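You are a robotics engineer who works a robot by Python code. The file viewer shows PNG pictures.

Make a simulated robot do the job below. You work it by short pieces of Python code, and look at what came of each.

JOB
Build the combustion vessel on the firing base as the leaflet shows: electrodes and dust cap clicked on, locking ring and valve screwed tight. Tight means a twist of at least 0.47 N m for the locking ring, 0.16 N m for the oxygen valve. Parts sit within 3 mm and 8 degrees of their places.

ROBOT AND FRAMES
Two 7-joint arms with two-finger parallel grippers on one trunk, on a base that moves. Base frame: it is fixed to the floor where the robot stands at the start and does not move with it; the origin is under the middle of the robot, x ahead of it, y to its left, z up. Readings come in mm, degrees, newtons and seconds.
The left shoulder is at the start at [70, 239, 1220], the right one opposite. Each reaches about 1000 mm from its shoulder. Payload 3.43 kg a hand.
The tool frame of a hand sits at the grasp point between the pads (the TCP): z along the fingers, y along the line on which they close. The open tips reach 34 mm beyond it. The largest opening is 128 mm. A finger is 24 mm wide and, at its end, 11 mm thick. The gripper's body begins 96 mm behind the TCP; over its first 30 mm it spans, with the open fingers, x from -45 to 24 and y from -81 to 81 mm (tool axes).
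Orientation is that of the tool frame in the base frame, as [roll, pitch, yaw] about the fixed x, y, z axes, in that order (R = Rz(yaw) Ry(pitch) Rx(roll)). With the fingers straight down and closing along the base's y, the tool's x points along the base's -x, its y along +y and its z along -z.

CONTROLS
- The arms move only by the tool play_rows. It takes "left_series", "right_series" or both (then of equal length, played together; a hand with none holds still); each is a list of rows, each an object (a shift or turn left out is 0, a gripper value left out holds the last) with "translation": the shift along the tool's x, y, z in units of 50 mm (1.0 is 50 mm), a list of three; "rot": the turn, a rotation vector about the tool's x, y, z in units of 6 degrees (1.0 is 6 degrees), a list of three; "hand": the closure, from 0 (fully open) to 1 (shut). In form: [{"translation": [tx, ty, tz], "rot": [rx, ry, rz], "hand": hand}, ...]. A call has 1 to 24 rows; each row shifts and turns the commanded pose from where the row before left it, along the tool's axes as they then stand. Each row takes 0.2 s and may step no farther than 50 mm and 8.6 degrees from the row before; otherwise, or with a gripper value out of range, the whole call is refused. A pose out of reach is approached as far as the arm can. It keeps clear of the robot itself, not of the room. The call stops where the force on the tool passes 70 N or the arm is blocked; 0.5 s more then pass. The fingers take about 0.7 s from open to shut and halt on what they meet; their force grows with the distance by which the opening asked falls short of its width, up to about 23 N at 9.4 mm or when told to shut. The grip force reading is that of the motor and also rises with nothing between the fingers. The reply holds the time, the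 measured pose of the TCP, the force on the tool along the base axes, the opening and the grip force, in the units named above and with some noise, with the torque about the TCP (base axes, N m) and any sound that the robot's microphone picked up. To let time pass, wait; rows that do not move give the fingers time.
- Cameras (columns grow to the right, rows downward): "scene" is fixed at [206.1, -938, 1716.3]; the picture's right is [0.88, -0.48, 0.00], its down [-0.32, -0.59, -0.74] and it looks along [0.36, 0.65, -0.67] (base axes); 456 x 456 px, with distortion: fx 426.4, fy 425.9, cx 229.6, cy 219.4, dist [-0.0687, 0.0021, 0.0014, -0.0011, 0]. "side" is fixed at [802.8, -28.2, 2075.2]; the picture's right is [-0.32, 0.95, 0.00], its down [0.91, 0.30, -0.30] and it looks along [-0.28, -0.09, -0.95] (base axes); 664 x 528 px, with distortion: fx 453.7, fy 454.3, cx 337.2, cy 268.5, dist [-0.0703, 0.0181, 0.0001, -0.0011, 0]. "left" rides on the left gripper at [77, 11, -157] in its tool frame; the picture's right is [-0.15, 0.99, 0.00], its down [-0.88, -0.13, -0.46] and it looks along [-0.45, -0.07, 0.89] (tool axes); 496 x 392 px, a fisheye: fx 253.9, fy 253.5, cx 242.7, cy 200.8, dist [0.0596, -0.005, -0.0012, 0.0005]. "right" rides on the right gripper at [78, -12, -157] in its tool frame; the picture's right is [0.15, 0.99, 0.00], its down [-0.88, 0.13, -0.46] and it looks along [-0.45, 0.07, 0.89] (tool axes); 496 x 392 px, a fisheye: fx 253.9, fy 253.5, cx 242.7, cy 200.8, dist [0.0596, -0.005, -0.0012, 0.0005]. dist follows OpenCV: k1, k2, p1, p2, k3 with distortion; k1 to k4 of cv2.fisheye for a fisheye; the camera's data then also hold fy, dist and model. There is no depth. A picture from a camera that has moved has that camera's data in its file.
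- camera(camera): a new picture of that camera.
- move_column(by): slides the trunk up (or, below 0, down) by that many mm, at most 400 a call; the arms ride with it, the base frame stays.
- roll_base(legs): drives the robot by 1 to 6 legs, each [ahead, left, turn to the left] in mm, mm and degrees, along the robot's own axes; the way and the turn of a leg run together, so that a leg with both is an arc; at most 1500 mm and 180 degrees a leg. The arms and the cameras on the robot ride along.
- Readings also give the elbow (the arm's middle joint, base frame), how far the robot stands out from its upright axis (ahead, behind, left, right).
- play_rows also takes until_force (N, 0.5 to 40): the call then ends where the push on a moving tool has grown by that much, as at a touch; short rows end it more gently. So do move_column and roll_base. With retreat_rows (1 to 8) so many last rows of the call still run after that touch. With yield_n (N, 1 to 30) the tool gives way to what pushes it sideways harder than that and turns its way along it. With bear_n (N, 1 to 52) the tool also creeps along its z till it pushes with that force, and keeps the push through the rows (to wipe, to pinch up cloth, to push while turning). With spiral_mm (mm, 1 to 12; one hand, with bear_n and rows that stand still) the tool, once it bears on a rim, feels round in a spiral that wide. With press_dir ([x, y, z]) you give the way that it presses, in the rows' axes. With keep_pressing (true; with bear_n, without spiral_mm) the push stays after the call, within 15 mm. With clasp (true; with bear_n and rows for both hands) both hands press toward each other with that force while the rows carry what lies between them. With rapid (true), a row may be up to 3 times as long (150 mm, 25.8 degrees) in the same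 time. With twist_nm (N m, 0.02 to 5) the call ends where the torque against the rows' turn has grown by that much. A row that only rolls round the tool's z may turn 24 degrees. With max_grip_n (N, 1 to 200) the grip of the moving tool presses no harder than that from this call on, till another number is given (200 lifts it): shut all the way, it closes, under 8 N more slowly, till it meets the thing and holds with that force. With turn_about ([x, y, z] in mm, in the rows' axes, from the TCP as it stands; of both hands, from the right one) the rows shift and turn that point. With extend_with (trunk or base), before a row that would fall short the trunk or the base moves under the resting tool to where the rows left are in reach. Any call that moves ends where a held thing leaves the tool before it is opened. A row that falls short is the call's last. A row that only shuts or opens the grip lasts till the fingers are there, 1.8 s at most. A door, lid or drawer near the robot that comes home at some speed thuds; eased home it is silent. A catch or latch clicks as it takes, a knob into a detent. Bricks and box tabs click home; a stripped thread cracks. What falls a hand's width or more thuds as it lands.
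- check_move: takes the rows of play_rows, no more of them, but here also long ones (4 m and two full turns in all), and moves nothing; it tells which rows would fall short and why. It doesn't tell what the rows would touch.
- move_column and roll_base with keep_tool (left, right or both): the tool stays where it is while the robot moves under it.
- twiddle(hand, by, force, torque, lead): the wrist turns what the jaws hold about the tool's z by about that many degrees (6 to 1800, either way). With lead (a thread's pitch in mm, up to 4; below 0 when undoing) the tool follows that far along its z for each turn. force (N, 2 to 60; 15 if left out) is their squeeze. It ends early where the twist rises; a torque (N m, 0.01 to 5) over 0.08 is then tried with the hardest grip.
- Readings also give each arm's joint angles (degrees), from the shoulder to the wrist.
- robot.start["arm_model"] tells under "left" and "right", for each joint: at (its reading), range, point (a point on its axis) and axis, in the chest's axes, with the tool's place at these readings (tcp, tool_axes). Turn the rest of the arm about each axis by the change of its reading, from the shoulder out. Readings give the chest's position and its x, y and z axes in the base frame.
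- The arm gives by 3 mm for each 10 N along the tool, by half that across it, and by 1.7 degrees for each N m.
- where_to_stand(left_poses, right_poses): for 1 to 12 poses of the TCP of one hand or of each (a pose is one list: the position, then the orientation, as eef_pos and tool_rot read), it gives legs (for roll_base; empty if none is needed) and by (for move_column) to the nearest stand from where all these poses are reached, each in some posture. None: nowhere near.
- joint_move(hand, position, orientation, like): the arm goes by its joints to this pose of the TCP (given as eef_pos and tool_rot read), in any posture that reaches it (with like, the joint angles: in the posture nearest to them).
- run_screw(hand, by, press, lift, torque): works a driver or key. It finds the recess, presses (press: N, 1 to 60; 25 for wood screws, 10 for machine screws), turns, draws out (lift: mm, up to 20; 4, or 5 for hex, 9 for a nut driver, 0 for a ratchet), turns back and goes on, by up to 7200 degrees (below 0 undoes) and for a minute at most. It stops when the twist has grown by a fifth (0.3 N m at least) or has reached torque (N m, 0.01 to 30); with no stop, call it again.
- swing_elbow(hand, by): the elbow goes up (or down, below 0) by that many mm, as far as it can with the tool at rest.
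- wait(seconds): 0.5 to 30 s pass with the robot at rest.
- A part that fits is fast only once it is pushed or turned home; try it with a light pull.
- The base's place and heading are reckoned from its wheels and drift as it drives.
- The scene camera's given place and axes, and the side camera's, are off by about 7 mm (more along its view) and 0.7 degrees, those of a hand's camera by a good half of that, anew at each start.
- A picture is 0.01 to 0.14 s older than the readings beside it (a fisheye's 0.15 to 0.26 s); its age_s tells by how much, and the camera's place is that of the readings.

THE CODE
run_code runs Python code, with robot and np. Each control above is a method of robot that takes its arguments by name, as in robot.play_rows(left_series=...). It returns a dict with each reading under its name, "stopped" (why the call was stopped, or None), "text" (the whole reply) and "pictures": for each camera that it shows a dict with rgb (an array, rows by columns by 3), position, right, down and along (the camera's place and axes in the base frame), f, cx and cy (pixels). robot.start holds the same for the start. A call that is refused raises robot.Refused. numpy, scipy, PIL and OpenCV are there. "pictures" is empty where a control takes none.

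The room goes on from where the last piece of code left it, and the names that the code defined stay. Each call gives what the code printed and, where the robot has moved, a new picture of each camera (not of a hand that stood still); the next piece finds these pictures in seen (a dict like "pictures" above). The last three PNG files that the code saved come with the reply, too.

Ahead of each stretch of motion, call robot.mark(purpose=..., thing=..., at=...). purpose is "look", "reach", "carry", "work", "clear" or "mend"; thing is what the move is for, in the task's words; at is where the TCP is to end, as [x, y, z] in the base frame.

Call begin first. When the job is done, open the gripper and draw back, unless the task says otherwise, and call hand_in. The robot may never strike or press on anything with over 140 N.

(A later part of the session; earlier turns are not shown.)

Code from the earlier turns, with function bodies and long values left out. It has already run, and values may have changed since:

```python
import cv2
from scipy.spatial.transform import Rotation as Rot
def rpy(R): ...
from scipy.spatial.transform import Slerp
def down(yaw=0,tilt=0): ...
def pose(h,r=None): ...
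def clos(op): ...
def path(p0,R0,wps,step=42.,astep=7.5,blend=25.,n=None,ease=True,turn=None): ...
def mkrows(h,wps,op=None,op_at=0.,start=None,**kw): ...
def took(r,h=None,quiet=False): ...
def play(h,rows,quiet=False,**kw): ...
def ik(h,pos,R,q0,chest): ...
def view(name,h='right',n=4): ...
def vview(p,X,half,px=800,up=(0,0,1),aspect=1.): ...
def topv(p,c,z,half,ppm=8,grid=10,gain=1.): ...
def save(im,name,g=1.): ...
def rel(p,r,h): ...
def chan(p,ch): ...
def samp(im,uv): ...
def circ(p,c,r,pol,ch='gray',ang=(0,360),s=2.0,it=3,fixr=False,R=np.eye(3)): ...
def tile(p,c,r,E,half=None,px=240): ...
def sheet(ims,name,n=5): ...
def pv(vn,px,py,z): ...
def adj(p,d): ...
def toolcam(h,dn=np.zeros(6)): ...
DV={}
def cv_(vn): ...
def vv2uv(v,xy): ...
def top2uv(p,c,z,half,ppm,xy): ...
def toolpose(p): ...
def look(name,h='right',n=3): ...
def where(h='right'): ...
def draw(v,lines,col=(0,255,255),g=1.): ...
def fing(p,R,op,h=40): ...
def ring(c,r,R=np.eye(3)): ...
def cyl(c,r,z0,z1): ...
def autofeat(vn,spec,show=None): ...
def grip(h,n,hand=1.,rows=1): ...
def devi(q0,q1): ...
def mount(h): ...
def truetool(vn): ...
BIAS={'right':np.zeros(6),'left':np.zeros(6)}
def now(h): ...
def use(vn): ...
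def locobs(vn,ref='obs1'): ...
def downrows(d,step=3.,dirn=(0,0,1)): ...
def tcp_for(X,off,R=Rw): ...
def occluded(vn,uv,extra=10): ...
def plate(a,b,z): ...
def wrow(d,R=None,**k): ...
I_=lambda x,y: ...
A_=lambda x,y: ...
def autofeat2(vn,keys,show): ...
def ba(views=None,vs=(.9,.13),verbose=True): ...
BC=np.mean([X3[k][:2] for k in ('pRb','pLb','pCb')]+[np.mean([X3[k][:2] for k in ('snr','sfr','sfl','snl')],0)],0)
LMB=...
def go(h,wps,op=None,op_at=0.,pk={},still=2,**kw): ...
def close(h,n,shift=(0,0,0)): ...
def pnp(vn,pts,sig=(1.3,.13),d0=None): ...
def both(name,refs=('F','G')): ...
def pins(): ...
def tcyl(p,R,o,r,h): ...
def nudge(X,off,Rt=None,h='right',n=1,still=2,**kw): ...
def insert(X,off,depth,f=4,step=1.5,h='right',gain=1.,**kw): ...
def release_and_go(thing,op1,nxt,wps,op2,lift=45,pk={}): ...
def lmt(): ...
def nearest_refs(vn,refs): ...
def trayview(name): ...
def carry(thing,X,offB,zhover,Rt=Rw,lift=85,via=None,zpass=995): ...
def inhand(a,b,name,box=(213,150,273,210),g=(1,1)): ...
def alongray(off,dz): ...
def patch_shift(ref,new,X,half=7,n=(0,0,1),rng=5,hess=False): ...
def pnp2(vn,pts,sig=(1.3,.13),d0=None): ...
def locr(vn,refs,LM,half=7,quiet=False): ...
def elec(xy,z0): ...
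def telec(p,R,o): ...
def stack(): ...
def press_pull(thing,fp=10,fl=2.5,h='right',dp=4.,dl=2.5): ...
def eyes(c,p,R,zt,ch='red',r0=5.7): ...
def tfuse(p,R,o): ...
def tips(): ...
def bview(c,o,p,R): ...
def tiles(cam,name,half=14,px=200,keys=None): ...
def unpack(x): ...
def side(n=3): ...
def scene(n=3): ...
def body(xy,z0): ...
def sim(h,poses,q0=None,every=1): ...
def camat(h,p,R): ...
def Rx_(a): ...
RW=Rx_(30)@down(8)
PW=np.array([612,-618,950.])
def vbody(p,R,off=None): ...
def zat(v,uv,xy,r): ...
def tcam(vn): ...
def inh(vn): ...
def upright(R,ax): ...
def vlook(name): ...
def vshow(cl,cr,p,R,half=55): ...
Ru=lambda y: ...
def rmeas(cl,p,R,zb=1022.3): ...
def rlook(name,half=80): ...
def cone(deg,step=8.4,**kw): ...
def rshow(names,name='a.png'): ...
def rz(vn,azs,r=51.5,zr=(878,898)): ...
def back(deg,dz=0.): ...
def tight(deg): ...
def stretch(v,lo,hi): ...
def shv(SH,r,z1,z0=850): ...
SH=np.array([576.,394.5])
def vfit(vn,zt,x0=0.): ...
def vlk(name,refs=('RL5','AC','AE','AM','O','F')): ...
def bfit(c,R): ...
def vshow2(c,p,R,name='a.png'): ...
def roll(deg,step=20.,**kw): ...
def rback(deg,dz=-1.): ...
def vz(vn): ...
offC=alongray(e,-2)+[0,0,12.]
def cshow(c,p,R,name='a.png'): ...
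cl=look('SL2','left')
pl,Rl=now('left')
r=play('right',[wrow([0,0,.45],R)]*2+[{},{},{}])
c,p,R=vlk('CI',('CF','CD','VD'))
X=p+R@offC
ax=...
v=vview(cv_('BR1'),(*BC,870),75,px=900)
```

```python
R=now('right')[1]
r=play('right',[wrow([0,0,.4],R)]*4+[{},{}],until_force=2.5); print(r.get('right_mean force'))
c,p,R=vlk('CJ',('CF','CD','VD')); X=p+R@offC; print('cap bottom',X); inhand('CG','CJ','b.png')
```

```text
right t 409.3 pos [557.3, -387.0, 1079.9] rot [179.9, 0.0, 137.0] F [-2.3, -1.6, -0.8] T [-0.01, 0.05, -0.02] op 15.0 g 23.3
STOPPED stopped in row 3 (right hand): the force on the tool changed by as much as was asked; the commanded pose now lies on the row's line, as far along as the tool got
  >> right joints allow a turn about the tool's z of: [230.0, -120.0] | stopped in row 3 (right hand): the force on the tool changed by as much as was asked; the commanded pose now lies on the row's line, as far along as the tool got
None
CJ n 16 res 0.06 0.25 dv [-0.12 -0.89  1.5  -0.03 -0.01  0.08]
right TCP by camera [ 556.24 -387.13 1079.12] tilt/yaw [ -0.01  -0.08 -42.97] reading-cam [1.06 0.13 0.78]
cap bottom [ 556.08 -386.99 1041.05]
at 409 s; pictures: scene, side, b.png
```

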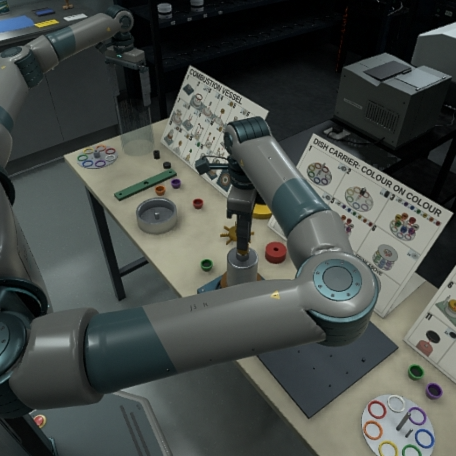

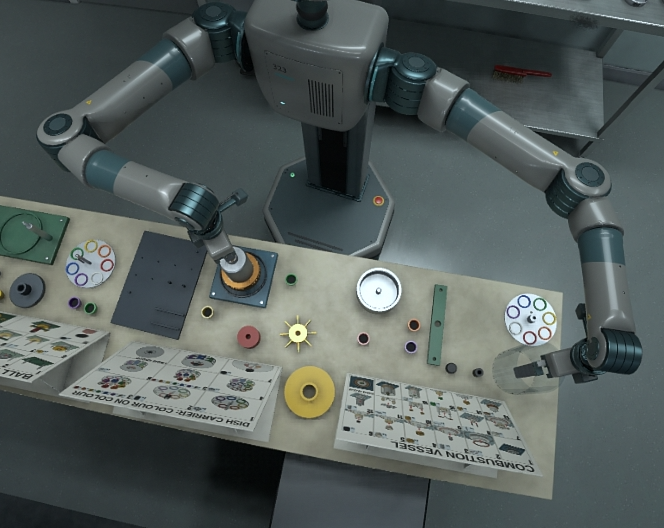

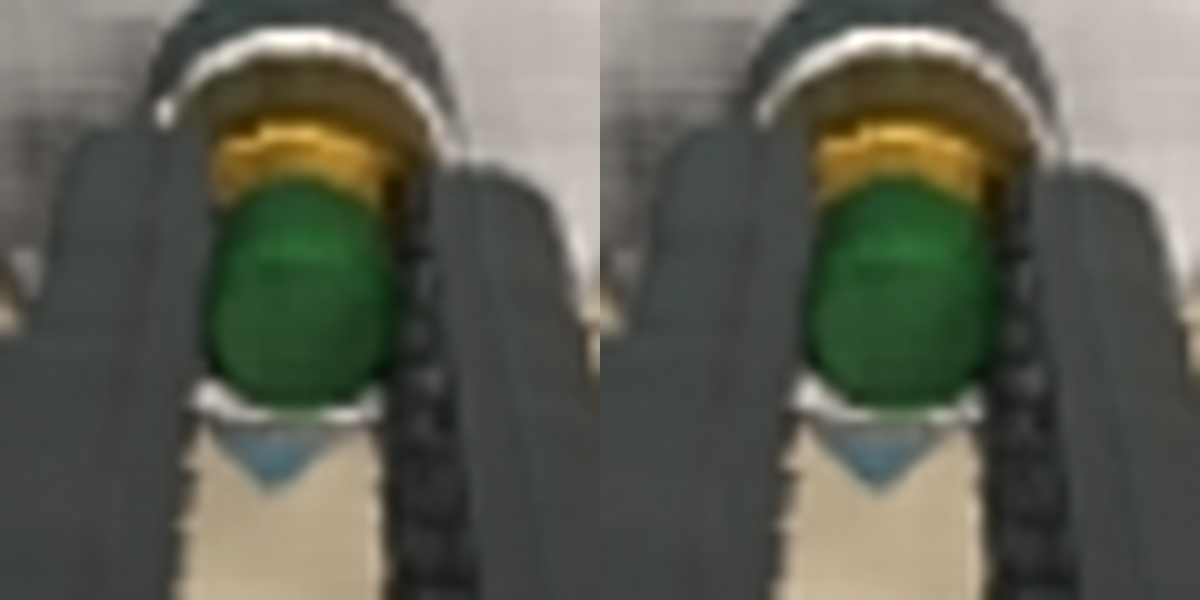

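```python
SHl=np.array([578.3,393.4])
print('carry check'); poses,u=path(np.array([*SHl,1000.]),down(30),[(np.array([*SHl,1080.]),down(30)),(np.array([545,0,1200.]),down(15)),(np.array([556,-330,1228.]),down(0)),(np.array([556,-387,1228.]),down(0)),(np.array([556,-387,1013.]),down(0))],step=42,blend=40); sim('left',poses,every=3)
p,R=now('right')
robot.mark(purpose='clear',thing='dust cap',at=list(PW))
r=play('right',[{'hand':clos(30)},{}],quiet=True)
p,R=pose('right'); pl,Rl=now('left')
b=mkrows('right',[(p+[0,0,40],R),(p+[25,-110,15],Slerp([0,1],Rot.from_matrix([R,RW]))(.45).as_matrix()),(PW,RW)],start=(p,R),op=40,op_at=1.,blend=40); n=len(b)
a=mkrows('left',[(np.array([*SHl,1058.]),down(30))],start=(pl,Rl),n=4); a=[{}]*(n-len(a))+a
print(n,robot.check_move(left_series=a,right_series=b)['text'])
r=took(robot.play_rows(left_series=a+[{}]*3,right_series=b+[{}]*3))
cl=look('SL3','left'); pl,Rl=now('left'); print(pl)
ax=np.degrees(np.arctan2(Rl[1,0],Rl[0,0]))
for z in (1016,1018,1020):
    f=circ(cl,[*SHl,z],59.4,1,'r',((ax-70,ax+60),(ax+150,ax+250)),2.5); print(z,f[:3],Rl.T@(f[0]-pl))
v=vview(cl,(*SHl,1018),85,px=800,up=Rl[:,0]); v=stretch(v,60,220); a_=draw(v,fing(pl,Rl,128)+[ring([*SHl,1018],59.4)])
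look('oSL3','right'); DV['oSL3']=DV['BR2'].copy(); cr=locr('oSL3',['BR2','oRL6','BR1'],LMB)
v=vview(cr,(*BC,965),115,px=800); b_=draw(v,[],g=1.3); sheet([a_,b_],'a.png')
```

```text
carry check
0 [ 578.  393. 1021.] [  97.   72.  -96.   63.  -89.   92. -159.] err 0.0 elbow [ 251.  310. 1243.]
3 [ 573.  332. 1099.] [ 105.   72.  -94.   74.  -89.  102. -150.] err 0.0 elbow [ 243.  311. 1265.]
6 [ 563.  214. 1135.] [ 108.   71.  -92.   92.  -83.  105. -135.] err 0.0 elbow [ 251.  306. 1278.]
9 [ 553.   96. 1171.] [ 111.   64.  -90.  103.  -76.  107. -120.] err 0.0 elbow [ 291.  283. 1303.]
12 [ 546.  -22. 1201.] [ 113.   53.  -88.  108.  -70.  105. -108.] err 0.0 elbow [ 349.  234. 1339.]
15 [ 550. -145. 1212.] [ 113.   38.  -87.  106.  -67.  102. -101.] err 0.0 elbow [ 413.  153. 1369.]
18 [ 554. -269. 1223.] [114.  23. -86.  99. -66.  99. -99.] err 0.0 elbow [ 459.   49. 1391.]
21 [ 556. -380. 1219.] [113.   9. -86.  88. -67.  98. -98.] err 0.0 elbow [ 479.  -55. 1398.]
24 [ 556. -387. 1100.] [105.   9. -92.  95. -75.  89. -94.] err 0.0 elbow [ 501.  -53. 1334.]
27 [ 556. -387. 1013.] [ 98.   9. -97.  98. -83.  83. -92.] err 0.0 elbow [ 511.  -54. 1284.]
11 every row is in reach
left t 413.0 pos [577.4, 393.3, 1058.1] rot [-179.8, 0.2, -150.0] F [0.5, 0.0, -0.7] T [0.03, 0.04, 0.0] op 127.8 g 0.1
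right t 413.0 pos [612.5, -617.7, 949.1] rot [150.6, 4.3, -172.8] F [-0.7, 0.1, -0.9] T [0.02, -0.03, -0.01] op 40.2 g 0.0
  >> left joints allow a turn about the tool's z of: [10.0, -330.0] | right joints allow a turn about the tool's z of: [330.0, -20.0]
[ 577.22  393.04 1057.12]
1016 (array([ 577.73,  393.38, 1016.  ]), np.float64(59.69808483281142), 0.23888883679370934) [-0.45  0.07 41.12]
1018 (array([ 577.02,  393.06, 1018.  ]), np.float64(59.08852244477266), 0.2153701082981581) [ 0.32  0.14 39.12]
1020 (array([ 576.24,  392.77, 1020.  ]), np.float64(58.46005590081519), 0.22788869756041094) [ 1.13  0.29 37.12]
oSL3 n 12 res 0.12 0.4 dv [-0.35 -0.13 -0.74 -0.01 -0.06 -0.08]
at 413 s; pictures: scene, right, left, side, a.png
```

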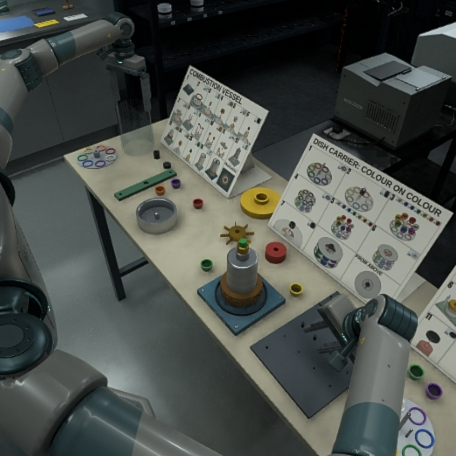

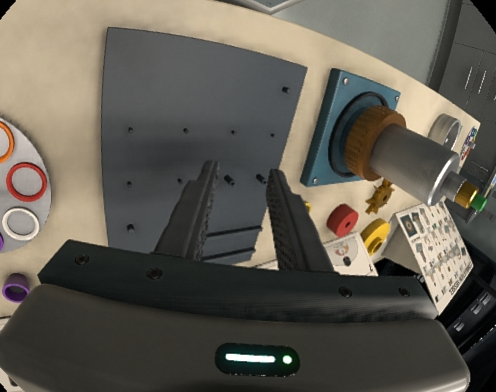

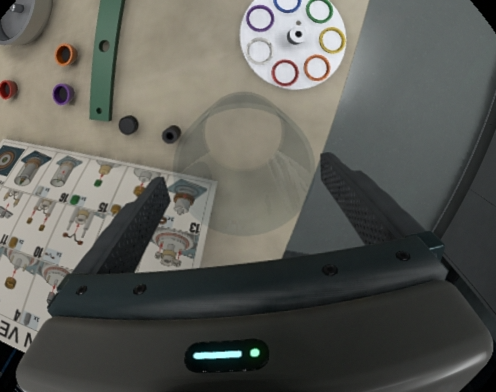

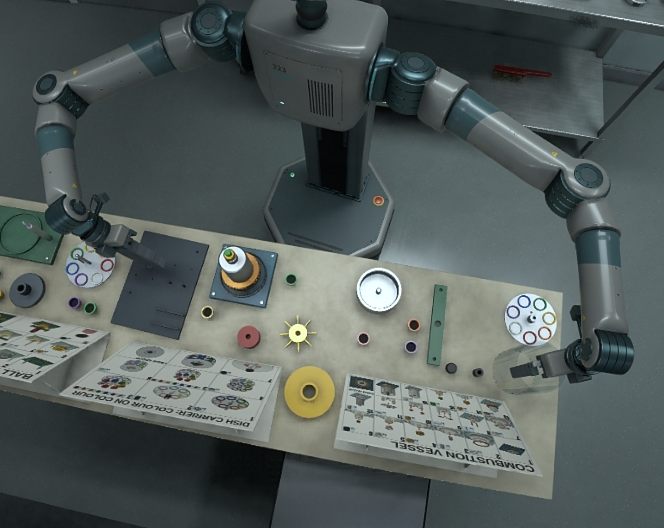

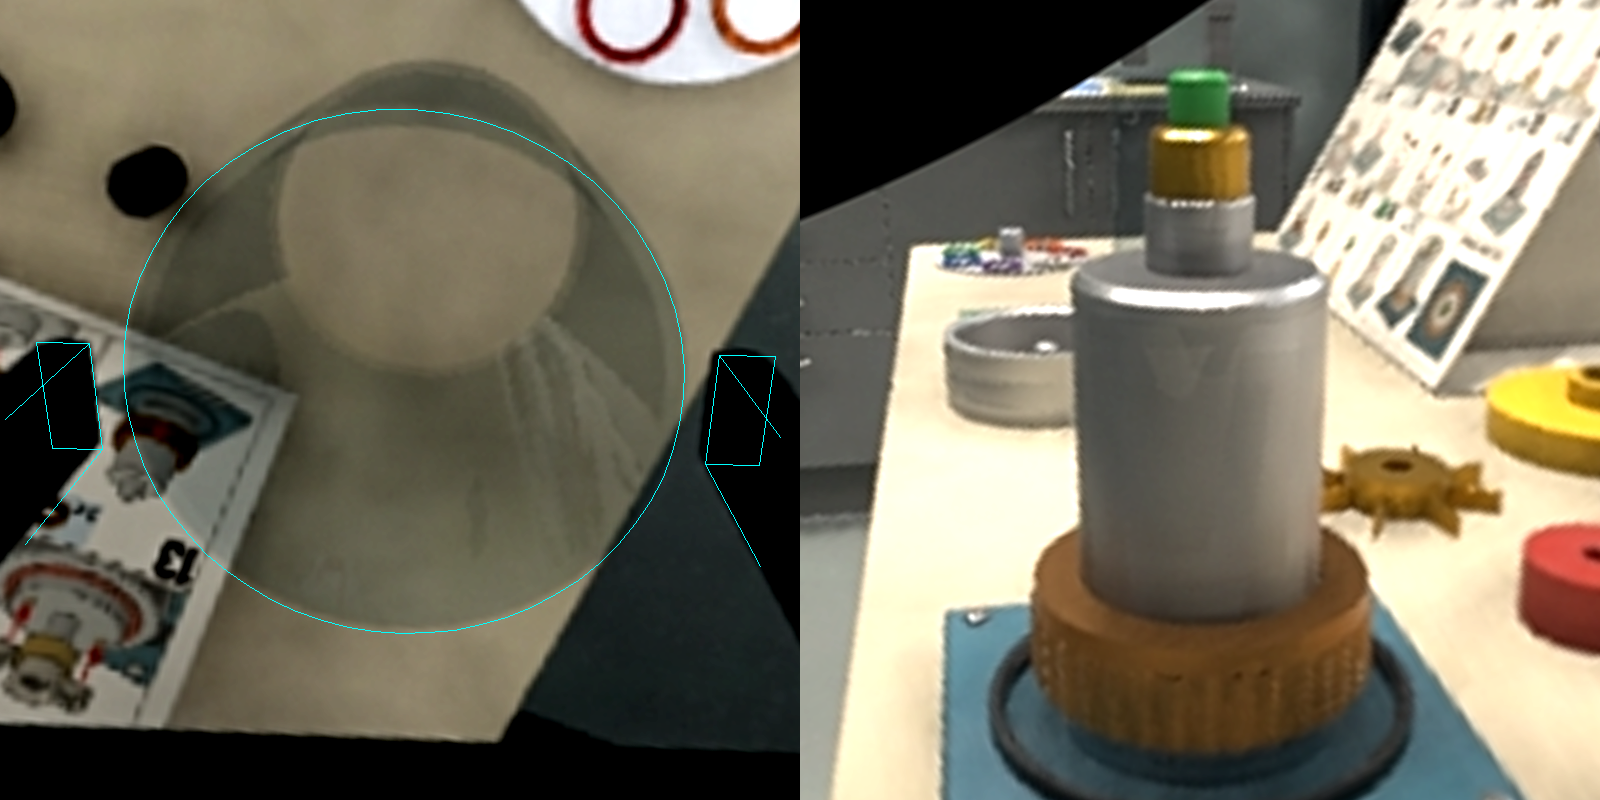

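```python
pl,Rl=now('left')
robot.mark(purpose='reach',thing='shield tube',at=list(pl-[0,0,56]))
r=play('left',[wrow([0,0,-d],Rl) for d in (6,9,14,15,8,4)]+[{}])
r=play('left',[{'hand':1.},{},{}],max_grip_n=20)
cl=look('SL4','left'); pl,Rl=now('left'); print(pl,rpy(Rl))
ax=np.degrees(np.arctan2(Rl[1,0],Rl[0,0]))
def sfit(vn):
    m=tcam(vn)
    t=circ(m,[0,0,-16.5],59.3,1,'r',(-55,55),2.5); ti=circ(m,[0,0,-16.5],55.5,-1,'r',(-30,30),2.); b=circ(m,[0,0,151],59.3,1,'r',(-50,50),3,fixr=True); bi=circ(m,[0,0,151],55.3,-1,'r',(110,250),3)
    print(vn,'top',t[:3],'top in',ti[:3],'\n bottom',b[:3],'bottom in',bi[:3])
sfit('SL4')
v=vview(cl,(*SHl,980),95,px=900,up=Rl[:,0]); v=stretch(v,60,220); draw(v,[ring([577.5,393.2,1017.5],59.3),ring([577.5,393.2,850],59.3)]).save('a.png')
```

```text
left t 414.8 pos [577.3, 394.1, 1000.2] rot [-179.8, 0.2, -150.0] F [-0.6, -0.2, -0.4] T [0.0, 0.04, -0.03] op 127.8 g 0.1
  >> left joints allow a turn about the tool's z of: [10.0, -330.0]
left t 416.4 pos [577.5, 394.3, 999.8] rot [-179.9, 0.1, -150.4] F [-0.1, 0.3, 0.2] T [-0.01, -0.03, -0.05] op 118.9 g 18.1
  >> left joints allow a turn about the tool's z of: [10.0, -330.0]
[ 577.51  393.52 1001.34] [ 180.      0.18 -150.26]
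SL4 top (array([  4.96,  -0.45, -16.5 ]), np.float64(55.93714864085689), 0.3938593263211908) top in (array([  0.22,  -0.79, -16.5 ]), np.float64(55.20558548898746), 0.05497868167946706) 
 bottom (array([ -0.01,  -1.19, 151.  ]), 59.3, 0.1993900883000967) bottom in (array([  1.54,  -1.34, 151.  ]), np.float64(55.92348783776674), 0.21782570735151752)
at 416 s; pictures: scene, left, side, a.png
```

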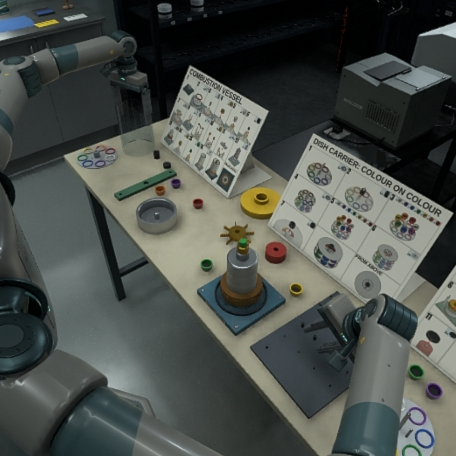

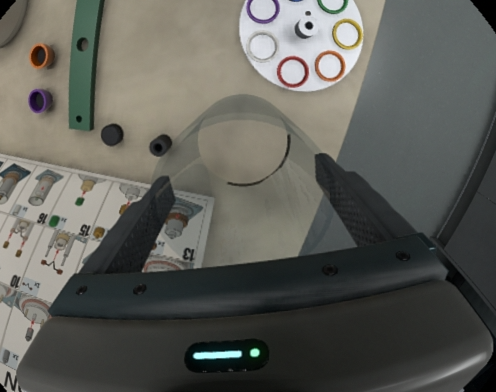

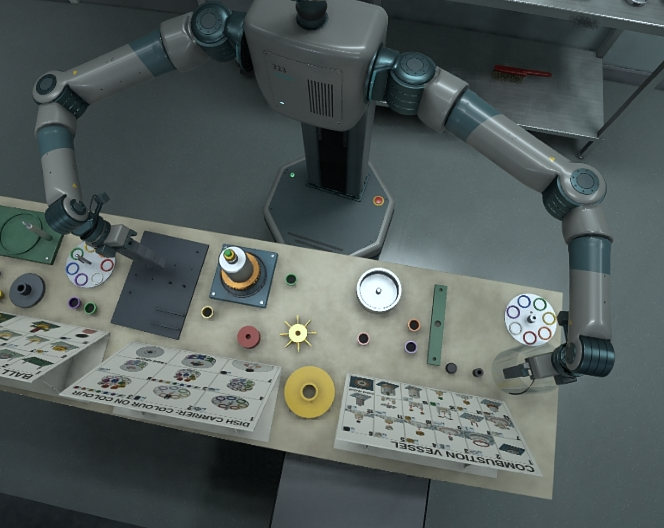

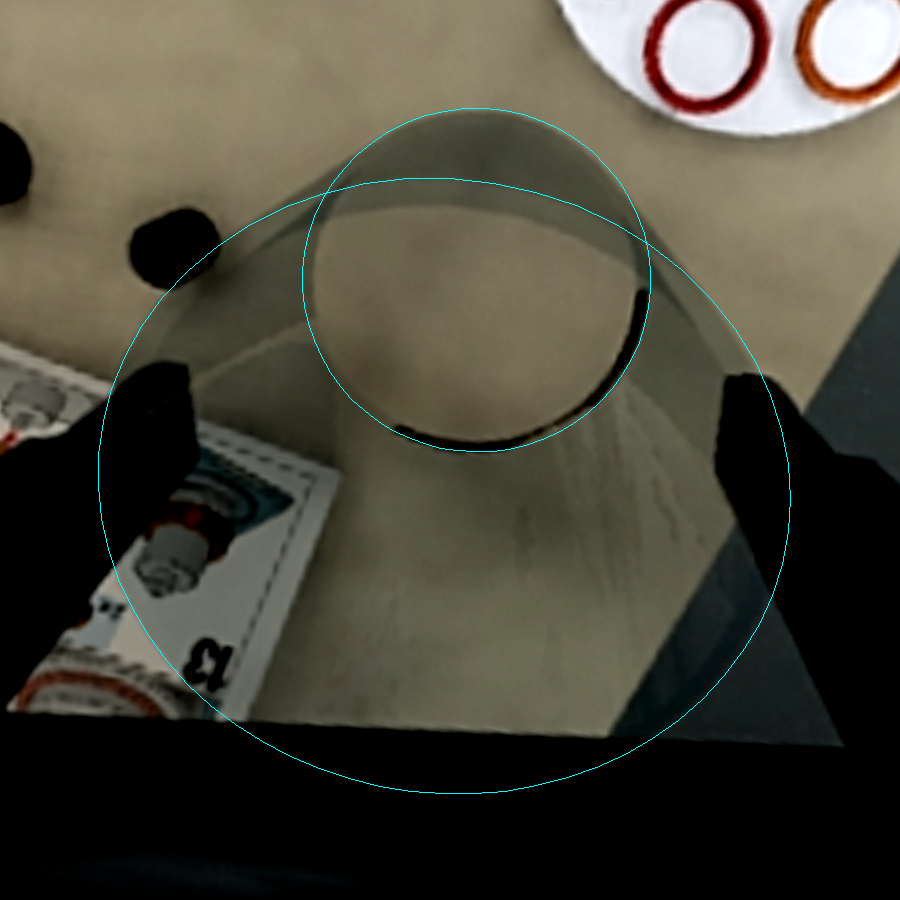

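```python
offS=np.array([.3,-1.1,151.]); RS=down(0)
robot.mark(purpose='carry',thing='shield tube',at=list(tcp_for([*BC,864],offS,RS)))
p,R=now('left'); hv=tcp_for([*BC,926],offS,RS)
rows=mkrows('left',[(p+[-4,0,85],R),(np.array([545,0,1205.]),down(15)),(np.array([hv[0],hv[1],1245.]),RS),(hv,RS)],start=(p,R),step=42,blend=38)
print(len(rows)); poses,u=path(p,R,[(p+[-4,0,85],R),(np.array([545,0,1205.]),down(15)),(np.array([hv[0],hv[1],1245.]),RS),(hv,RS)],step=42,blend=38)
print([(round(a[1]-BC[1]),round(a[2]-151)) for a,b in poses[15:]])
```

```text
27
[(247, 1068), (206, 1073), (165, 1077), (124, 1081), (84, 1085), (43, 1090), (11, 1084), (1, 1054), (1, 1012), (1, 971), (1, 940), (1, 926)]
at 416 s; pictures: none, as the robot has not moved
```

```python
hv=tcp_for([*BC,1010],offS,RS)
rows=mkrows('left',[(p+[-4,0,85],R),(np.array([545,0,1200.]),down(15)),(np.array([hv[0],hv[1],1240.]),RS),(hv,RS)],start=(p,R),step=48,blend=38); print(len(rows))
r=play('left',rows[:24]+[{}]*(24-len(rows[:24]))+rows[24:])
if len(rows)>=23: r=took(robot.wait(seconds=.5),'left')
print(r.get('left_mean force'),r['left_joint angles'])
def slook(name):
    look(name,'left'); cl=locr(name,['BL3','BL6','CD','VD','AC','O','F'],LMB); p,R=use(name); where('left')
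    look('o'+name,'right'); DV['o'+name]=DV['oSL3'].copy(); cr=locr('o'+name,['oSL3'],LMB)
    X=p+R@offS; print('shield bottom',X,'axis',R[:,2])
    v=vview(cl,(*BC,X[2]),85,px=800,up=R[:,0]); draw(v,tcyl(p,R,offS,59.6,167.5),g=1.3); a_=draw(v,[ring([*BC,868],60.2),ring([*BC,914],50)],(255,0,0))
    v=vview(cr,(*BC,X[2]),85,px=800); draw(v,tcyl(p,R,offS,59.6,167.5),g=1.1); b_=draw(v,[ring([*BC,868],60.2)],(255,0,0))
    sheet([a_,b_],'a.png'); return cl,cr,p,R
BIAS['left']=np.zeros(6); cl,cr,p,R=slook('SL5'); sfit('SL5'); inhand('SL4','SL5','b.png',box=(163,85,323,205),g=(1.3,1.3))
```

```text
22
left t 422.3 pos [556.8, -384.9, 1161.2] rot [-180.0, 0.1, -179.7] F [1.2, -0.3, -2.9] T [-0.04, 0.01, -0.01] op 118.9 g 18.2
  >> left joints allow a turn about the tool's z of: [80.0, -310.0]
[-0.07, -0.05, -3.22] [111.3, 9.6, -90.5, 93.0, -69.1, 91.9, -96.0]
SL5 n 15 res 0.15 0.4 dv [-0.33 -0.82  0.98  0.02 -0.01  0.02]
left TCP by camera [ 556.03 -385.59 1160.13] tilt/yaw [0.07 0.01 0.45] reading-cam [0.77 0.69 1.07]
oSL5 n 19 res 0.07 0.26 dv [-0.57  0.23 -0.86  0.04  0.19 -0.09]
shield bottom [ 555.72 -386.5  1009.13] axis [-0.  0. -1.]
SL5 top (array([  0.2,  -0.8, -16.5]), np.float64(58.98829352725173), 0.14335179895601002) top in (array([  5.81,  -1.06, -16.5 ]), np.float64(49.86304461775478), 0.1391081243259373) 
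 bottom (array([  0.29,   0.11, 151.  ]), 59.3, 0.7688537530707625) bottom in (array([  0.5 ,  -1.21, 151.  ]), np.float64(54.92984498765218), 0.3060777281376788)
at 422 s; pictures: scene, left, side, a.png, b.png
```

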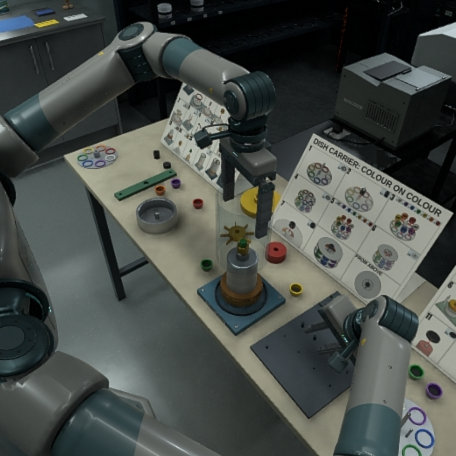

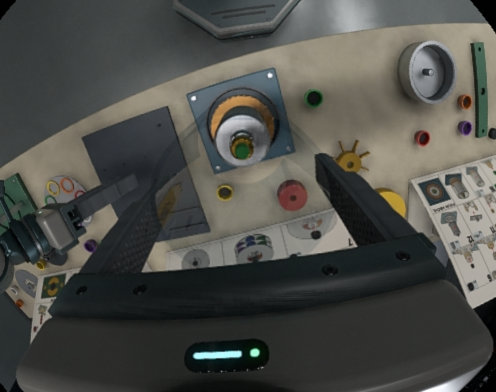

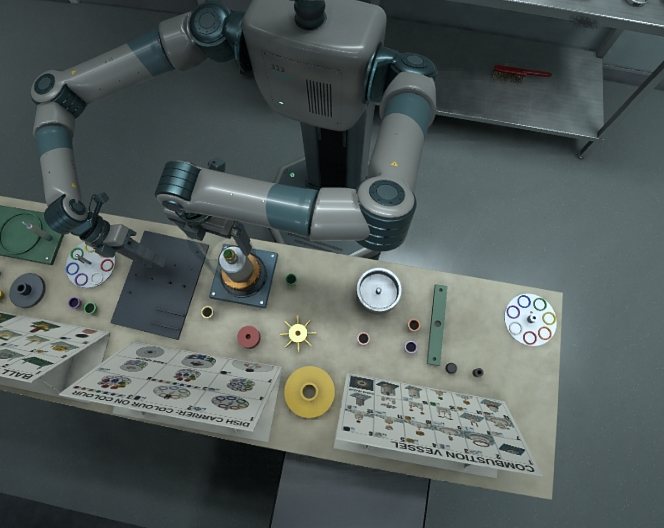

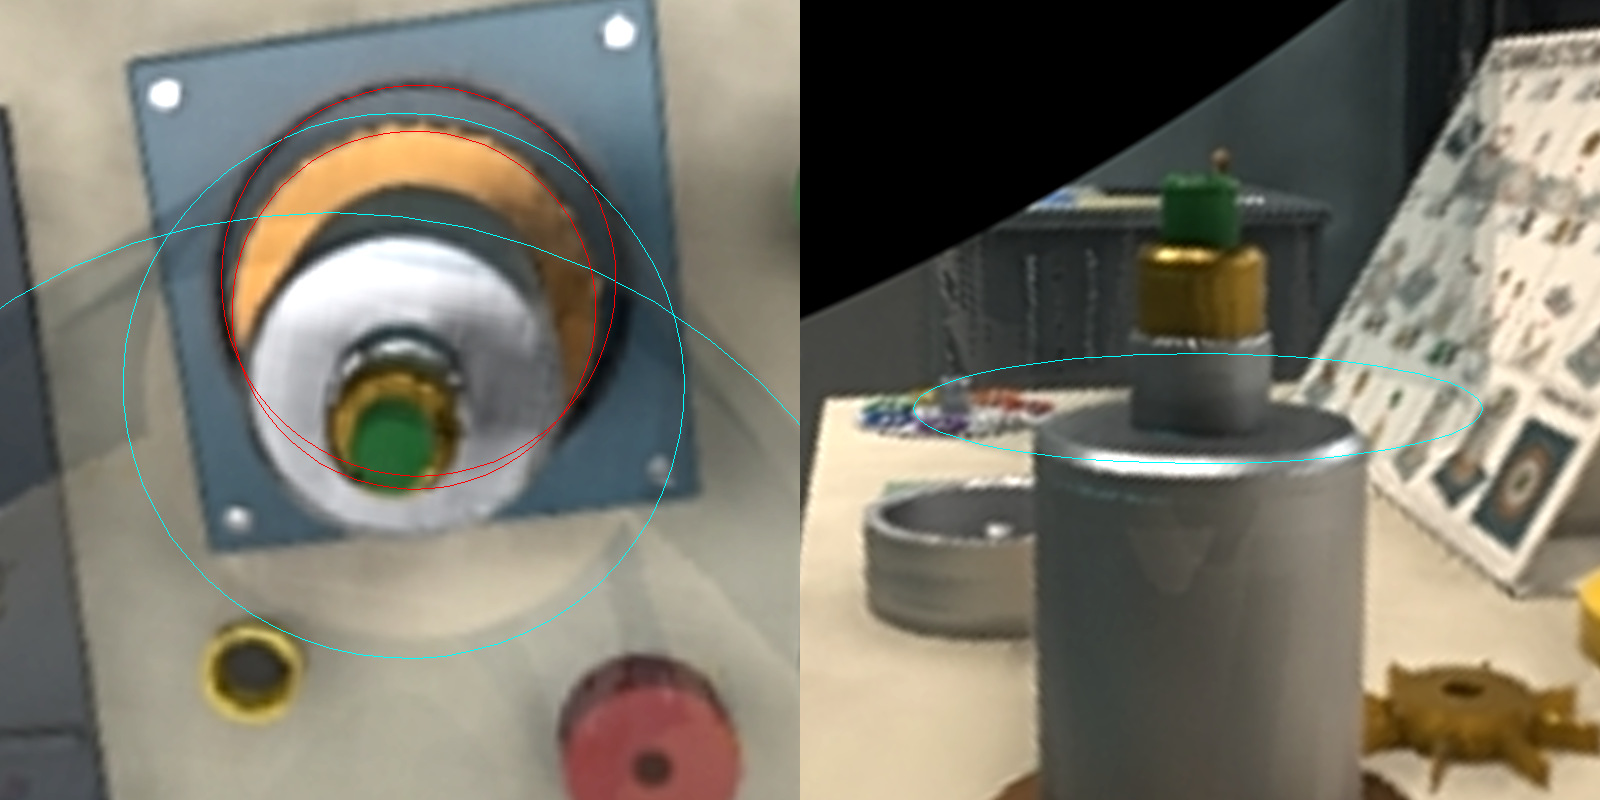

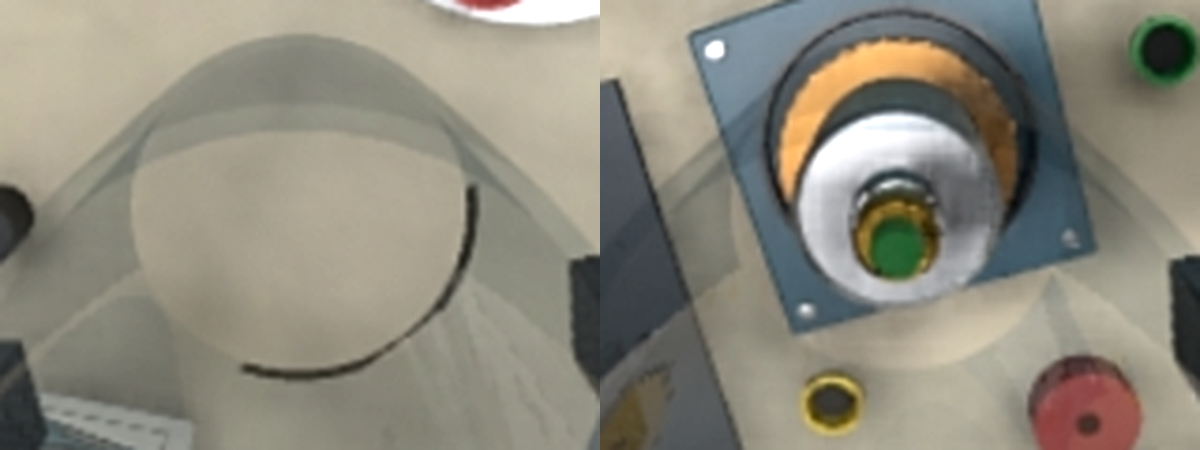

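```python
X=p+R@offS; e=np.array([556.0-X[0],-386.9-X[1],0])
r=play('left',[wrow(e+[0,0,-14],R)]+[wrow([0,0,-d],R) for d in (26,26,14,6)],quiet=True)
r=play('left',[wrow([0,0,-4.9],R)]*10+[{},{}],until_force=3.5)
if r['stopped']: r=took(robot.wait(seconds=.5),'left')
cl,cr,p,R=slook('SL6'); print(r['left_mean force'])
```

```text
left t 426.5 pos [557.4, -386.3, 1027.7] rot [179.9, 0.0, -179.7] F [0.2, -0.3, -2.8] T [0.01, -0.03, -0.04] op 118.9 g 18.1
  >> left joints allow a turn about the tool's z of: [80.0, -300.0]
SL6 n 12 res 0.06 0.47 dv [ 0.1  -0.59  0.69 -0.02  0.02 -0.04]
left TCP by camera [ 557.55 -385.89 1026.84] tilt/yaw [0.08 0.05 0.42] reading-cam [-0.15 -0.41  0.86]
oSL6 n 17 res 0.08 0.22 dv [-0.48  0.07 -0.47  0.09  0.17 -0.07]
shield bottom [ 557.14 -386.78  875.84] axis [-0.  0. -1.]
[0.08, -0.03, -3.61]
at 427 s; pictures: scene, left, side, a.png
```

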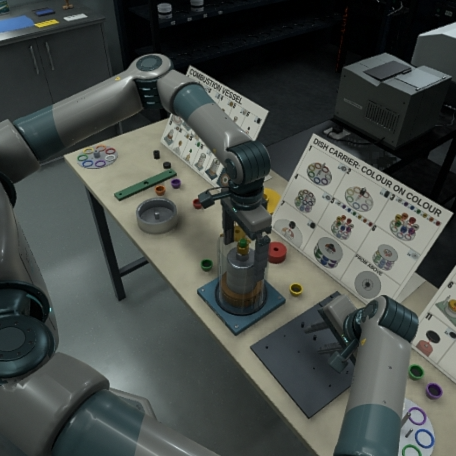

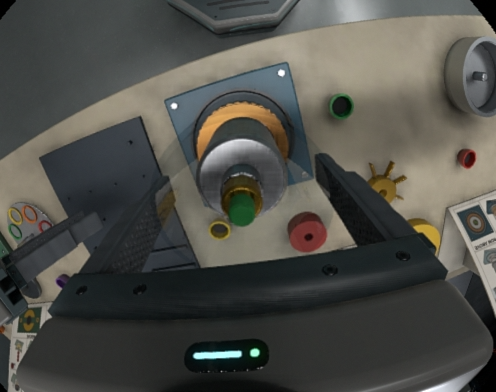

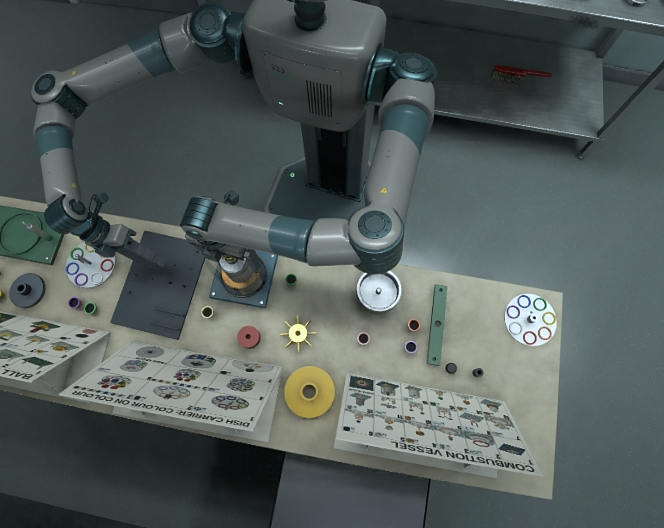

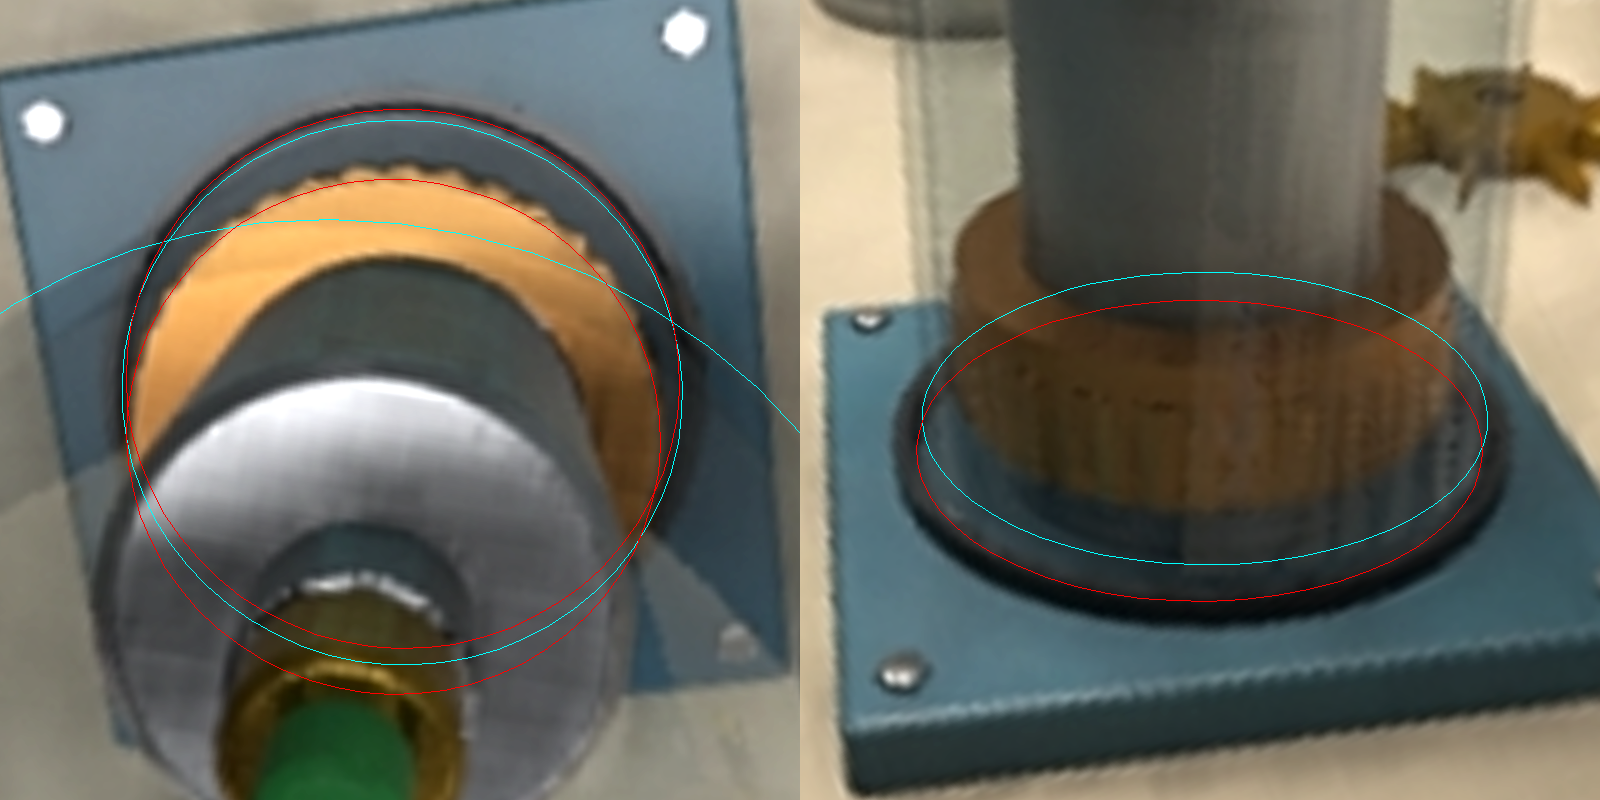

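```python
r=insert([556.0,-386.9,0],offS,16,f=5.5,step=1.1,h='left',gain=.9); print(r['left_mean force'])
cl,cr,p,R=slook('SL7')
```

```text
left t 429.5 pos [557.8, -386.9, 1019.4] rot [-180.0, 0.1, -179.7] F [0.8, -0.4, -1.8] T [-0.05, -0.01, -0.04] op 118.9 g 18.6
STOPPED stopped in row 12 (left hand): the force on the tool changed by as much as was asked; the commanded pose now lies on the row's line, as far along as the tool got
  >> left joints allow a turn about the tool's z of: [80.0, -300.0] | stopped in row 12 (left hand): the force on the tool changed by as much as was asked; the commanded pose now lies on the row's line, as far along as the tool got
left t 430.0 pos [557.8, -386.7, 1019.4] rot [-180.0, 0.1, -179.7] F [-0.1, 0.7, -2.9] T [-0.05, -0.02, 0.01] op 118.9 g 17.8
[-0.27, -0.38, -2.11]
SL7 n 12 res 0.1 0.41 dv [-1.1  -0.92  0.9  -0.04  0.06 -0.  ]
left TCP by camera [ 556.9  -385.65 1018.86] tilt/yaw [0.   0.01 0.42] reading-cam [ 0.9  -1.05  0.54]
oSL7 n 15 res 0.08 0.23 dv [-0.11 -0.41 -0.31  0.12  0.17 -0.09]
shield bottom [ 556.57 -386.74  867.86] axis [-0.  0. -1.]
at 430 s; pictures: scene, left, side, a.png
```

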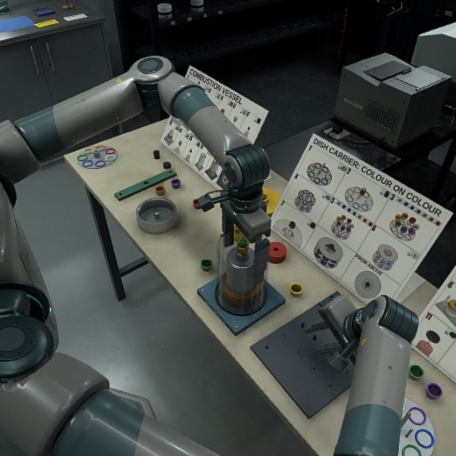

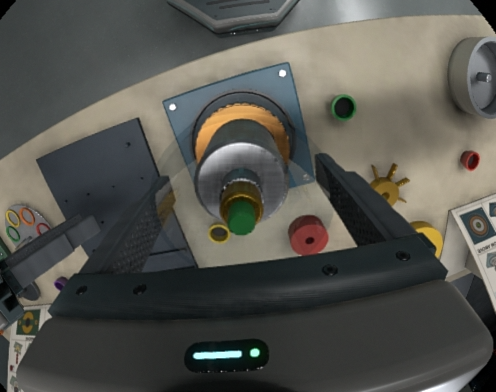

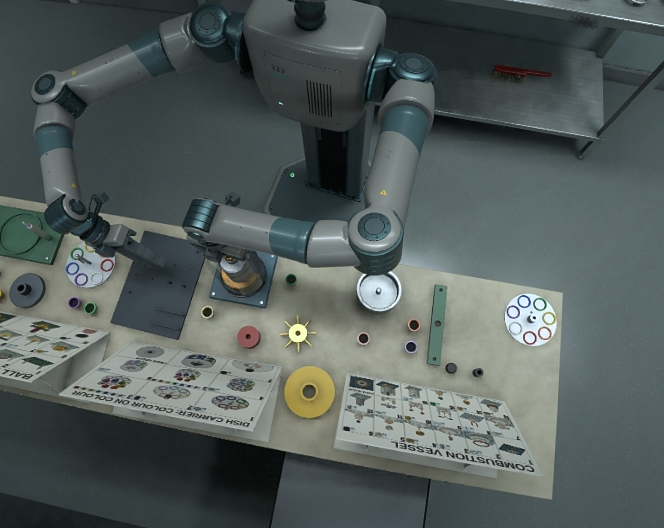

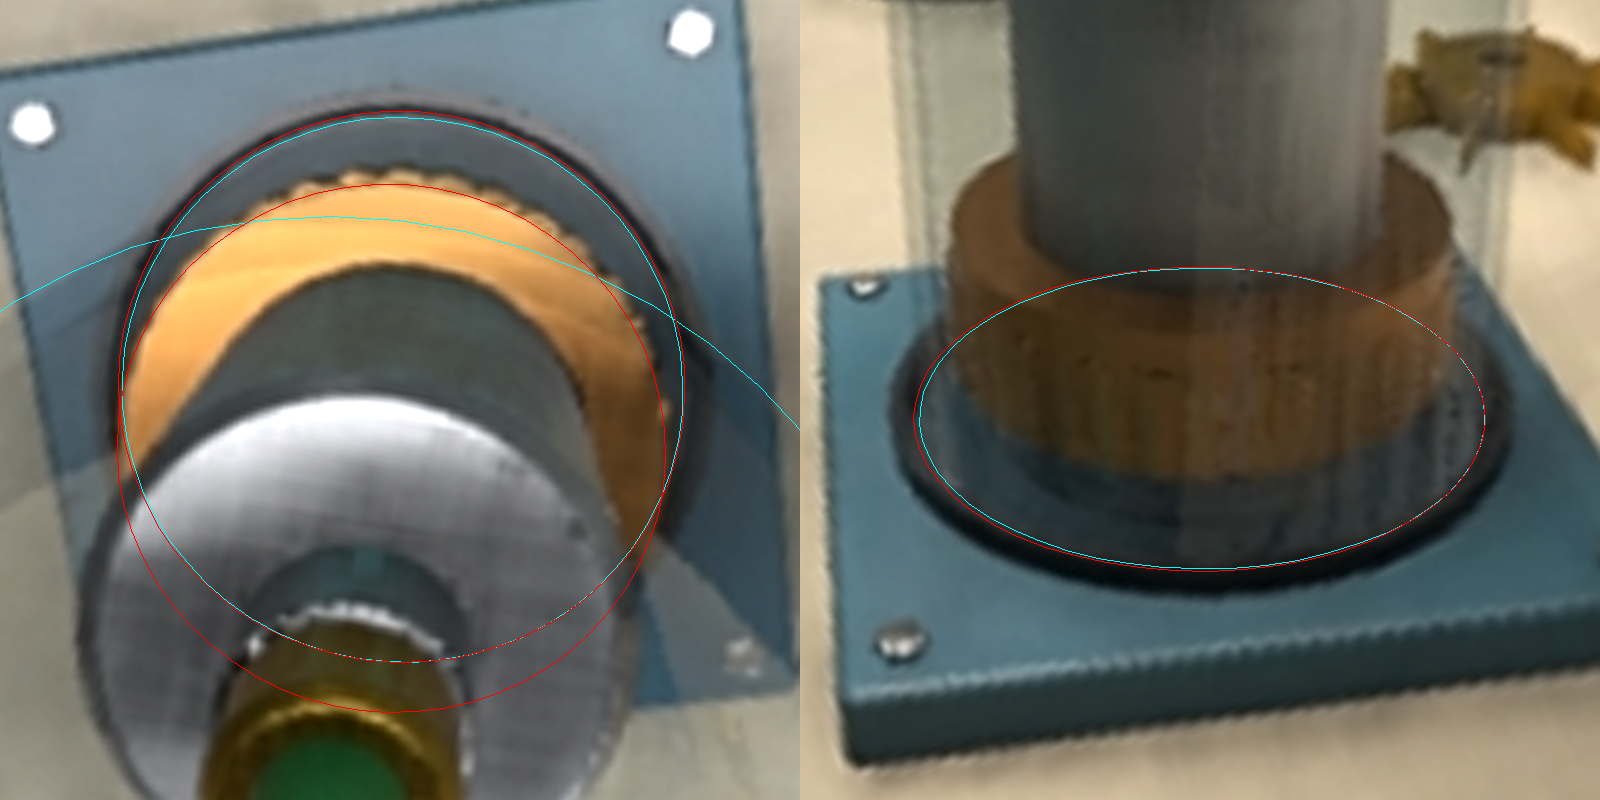

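```python
def sdiff(vn,zc,half=70,px=900,aspect=.6):
    a=vview(cv_(vn),(*BC,zc),half,px=px,aspect=aspect); b=vview(cv_('oSL3'),(*BC,zc),half,px=px,aspect=aspect)
    A=cv2.GaussianBlur(a['rgb'].astype(float),(0,0),2.5); B=cv2.GaussianBlur(b['rgb'].astype(float),(0,0),2.5)
    d=np.log(A+8)-np.log(B+8); d-=np.median(d[:,:25],axis=(0,1)); a['rgb']=np.clip(128+d*330,0,255).astype(np.uint8); return a
ims=[]
for vn in ('SL5','SL6','SL7'):
    p_,R_=truetool(vn); X=p_+R_@offS; v=sdiff('o'+vn,X[2]-8 if vn!='SL5' else X[2])
    arcs=[ring(X,59.6)[30:]]; ims.append(draw(v,arcs))
ims.append(draw(vview(cv_('oSL7'),(*BC,1034),70,px=900,aspect=.6),[ring([*BC,1034],59.6)],g=1.6))
sheet(ims,'a.png',2)
```

```text
at 430 s; pictures: a.png
```

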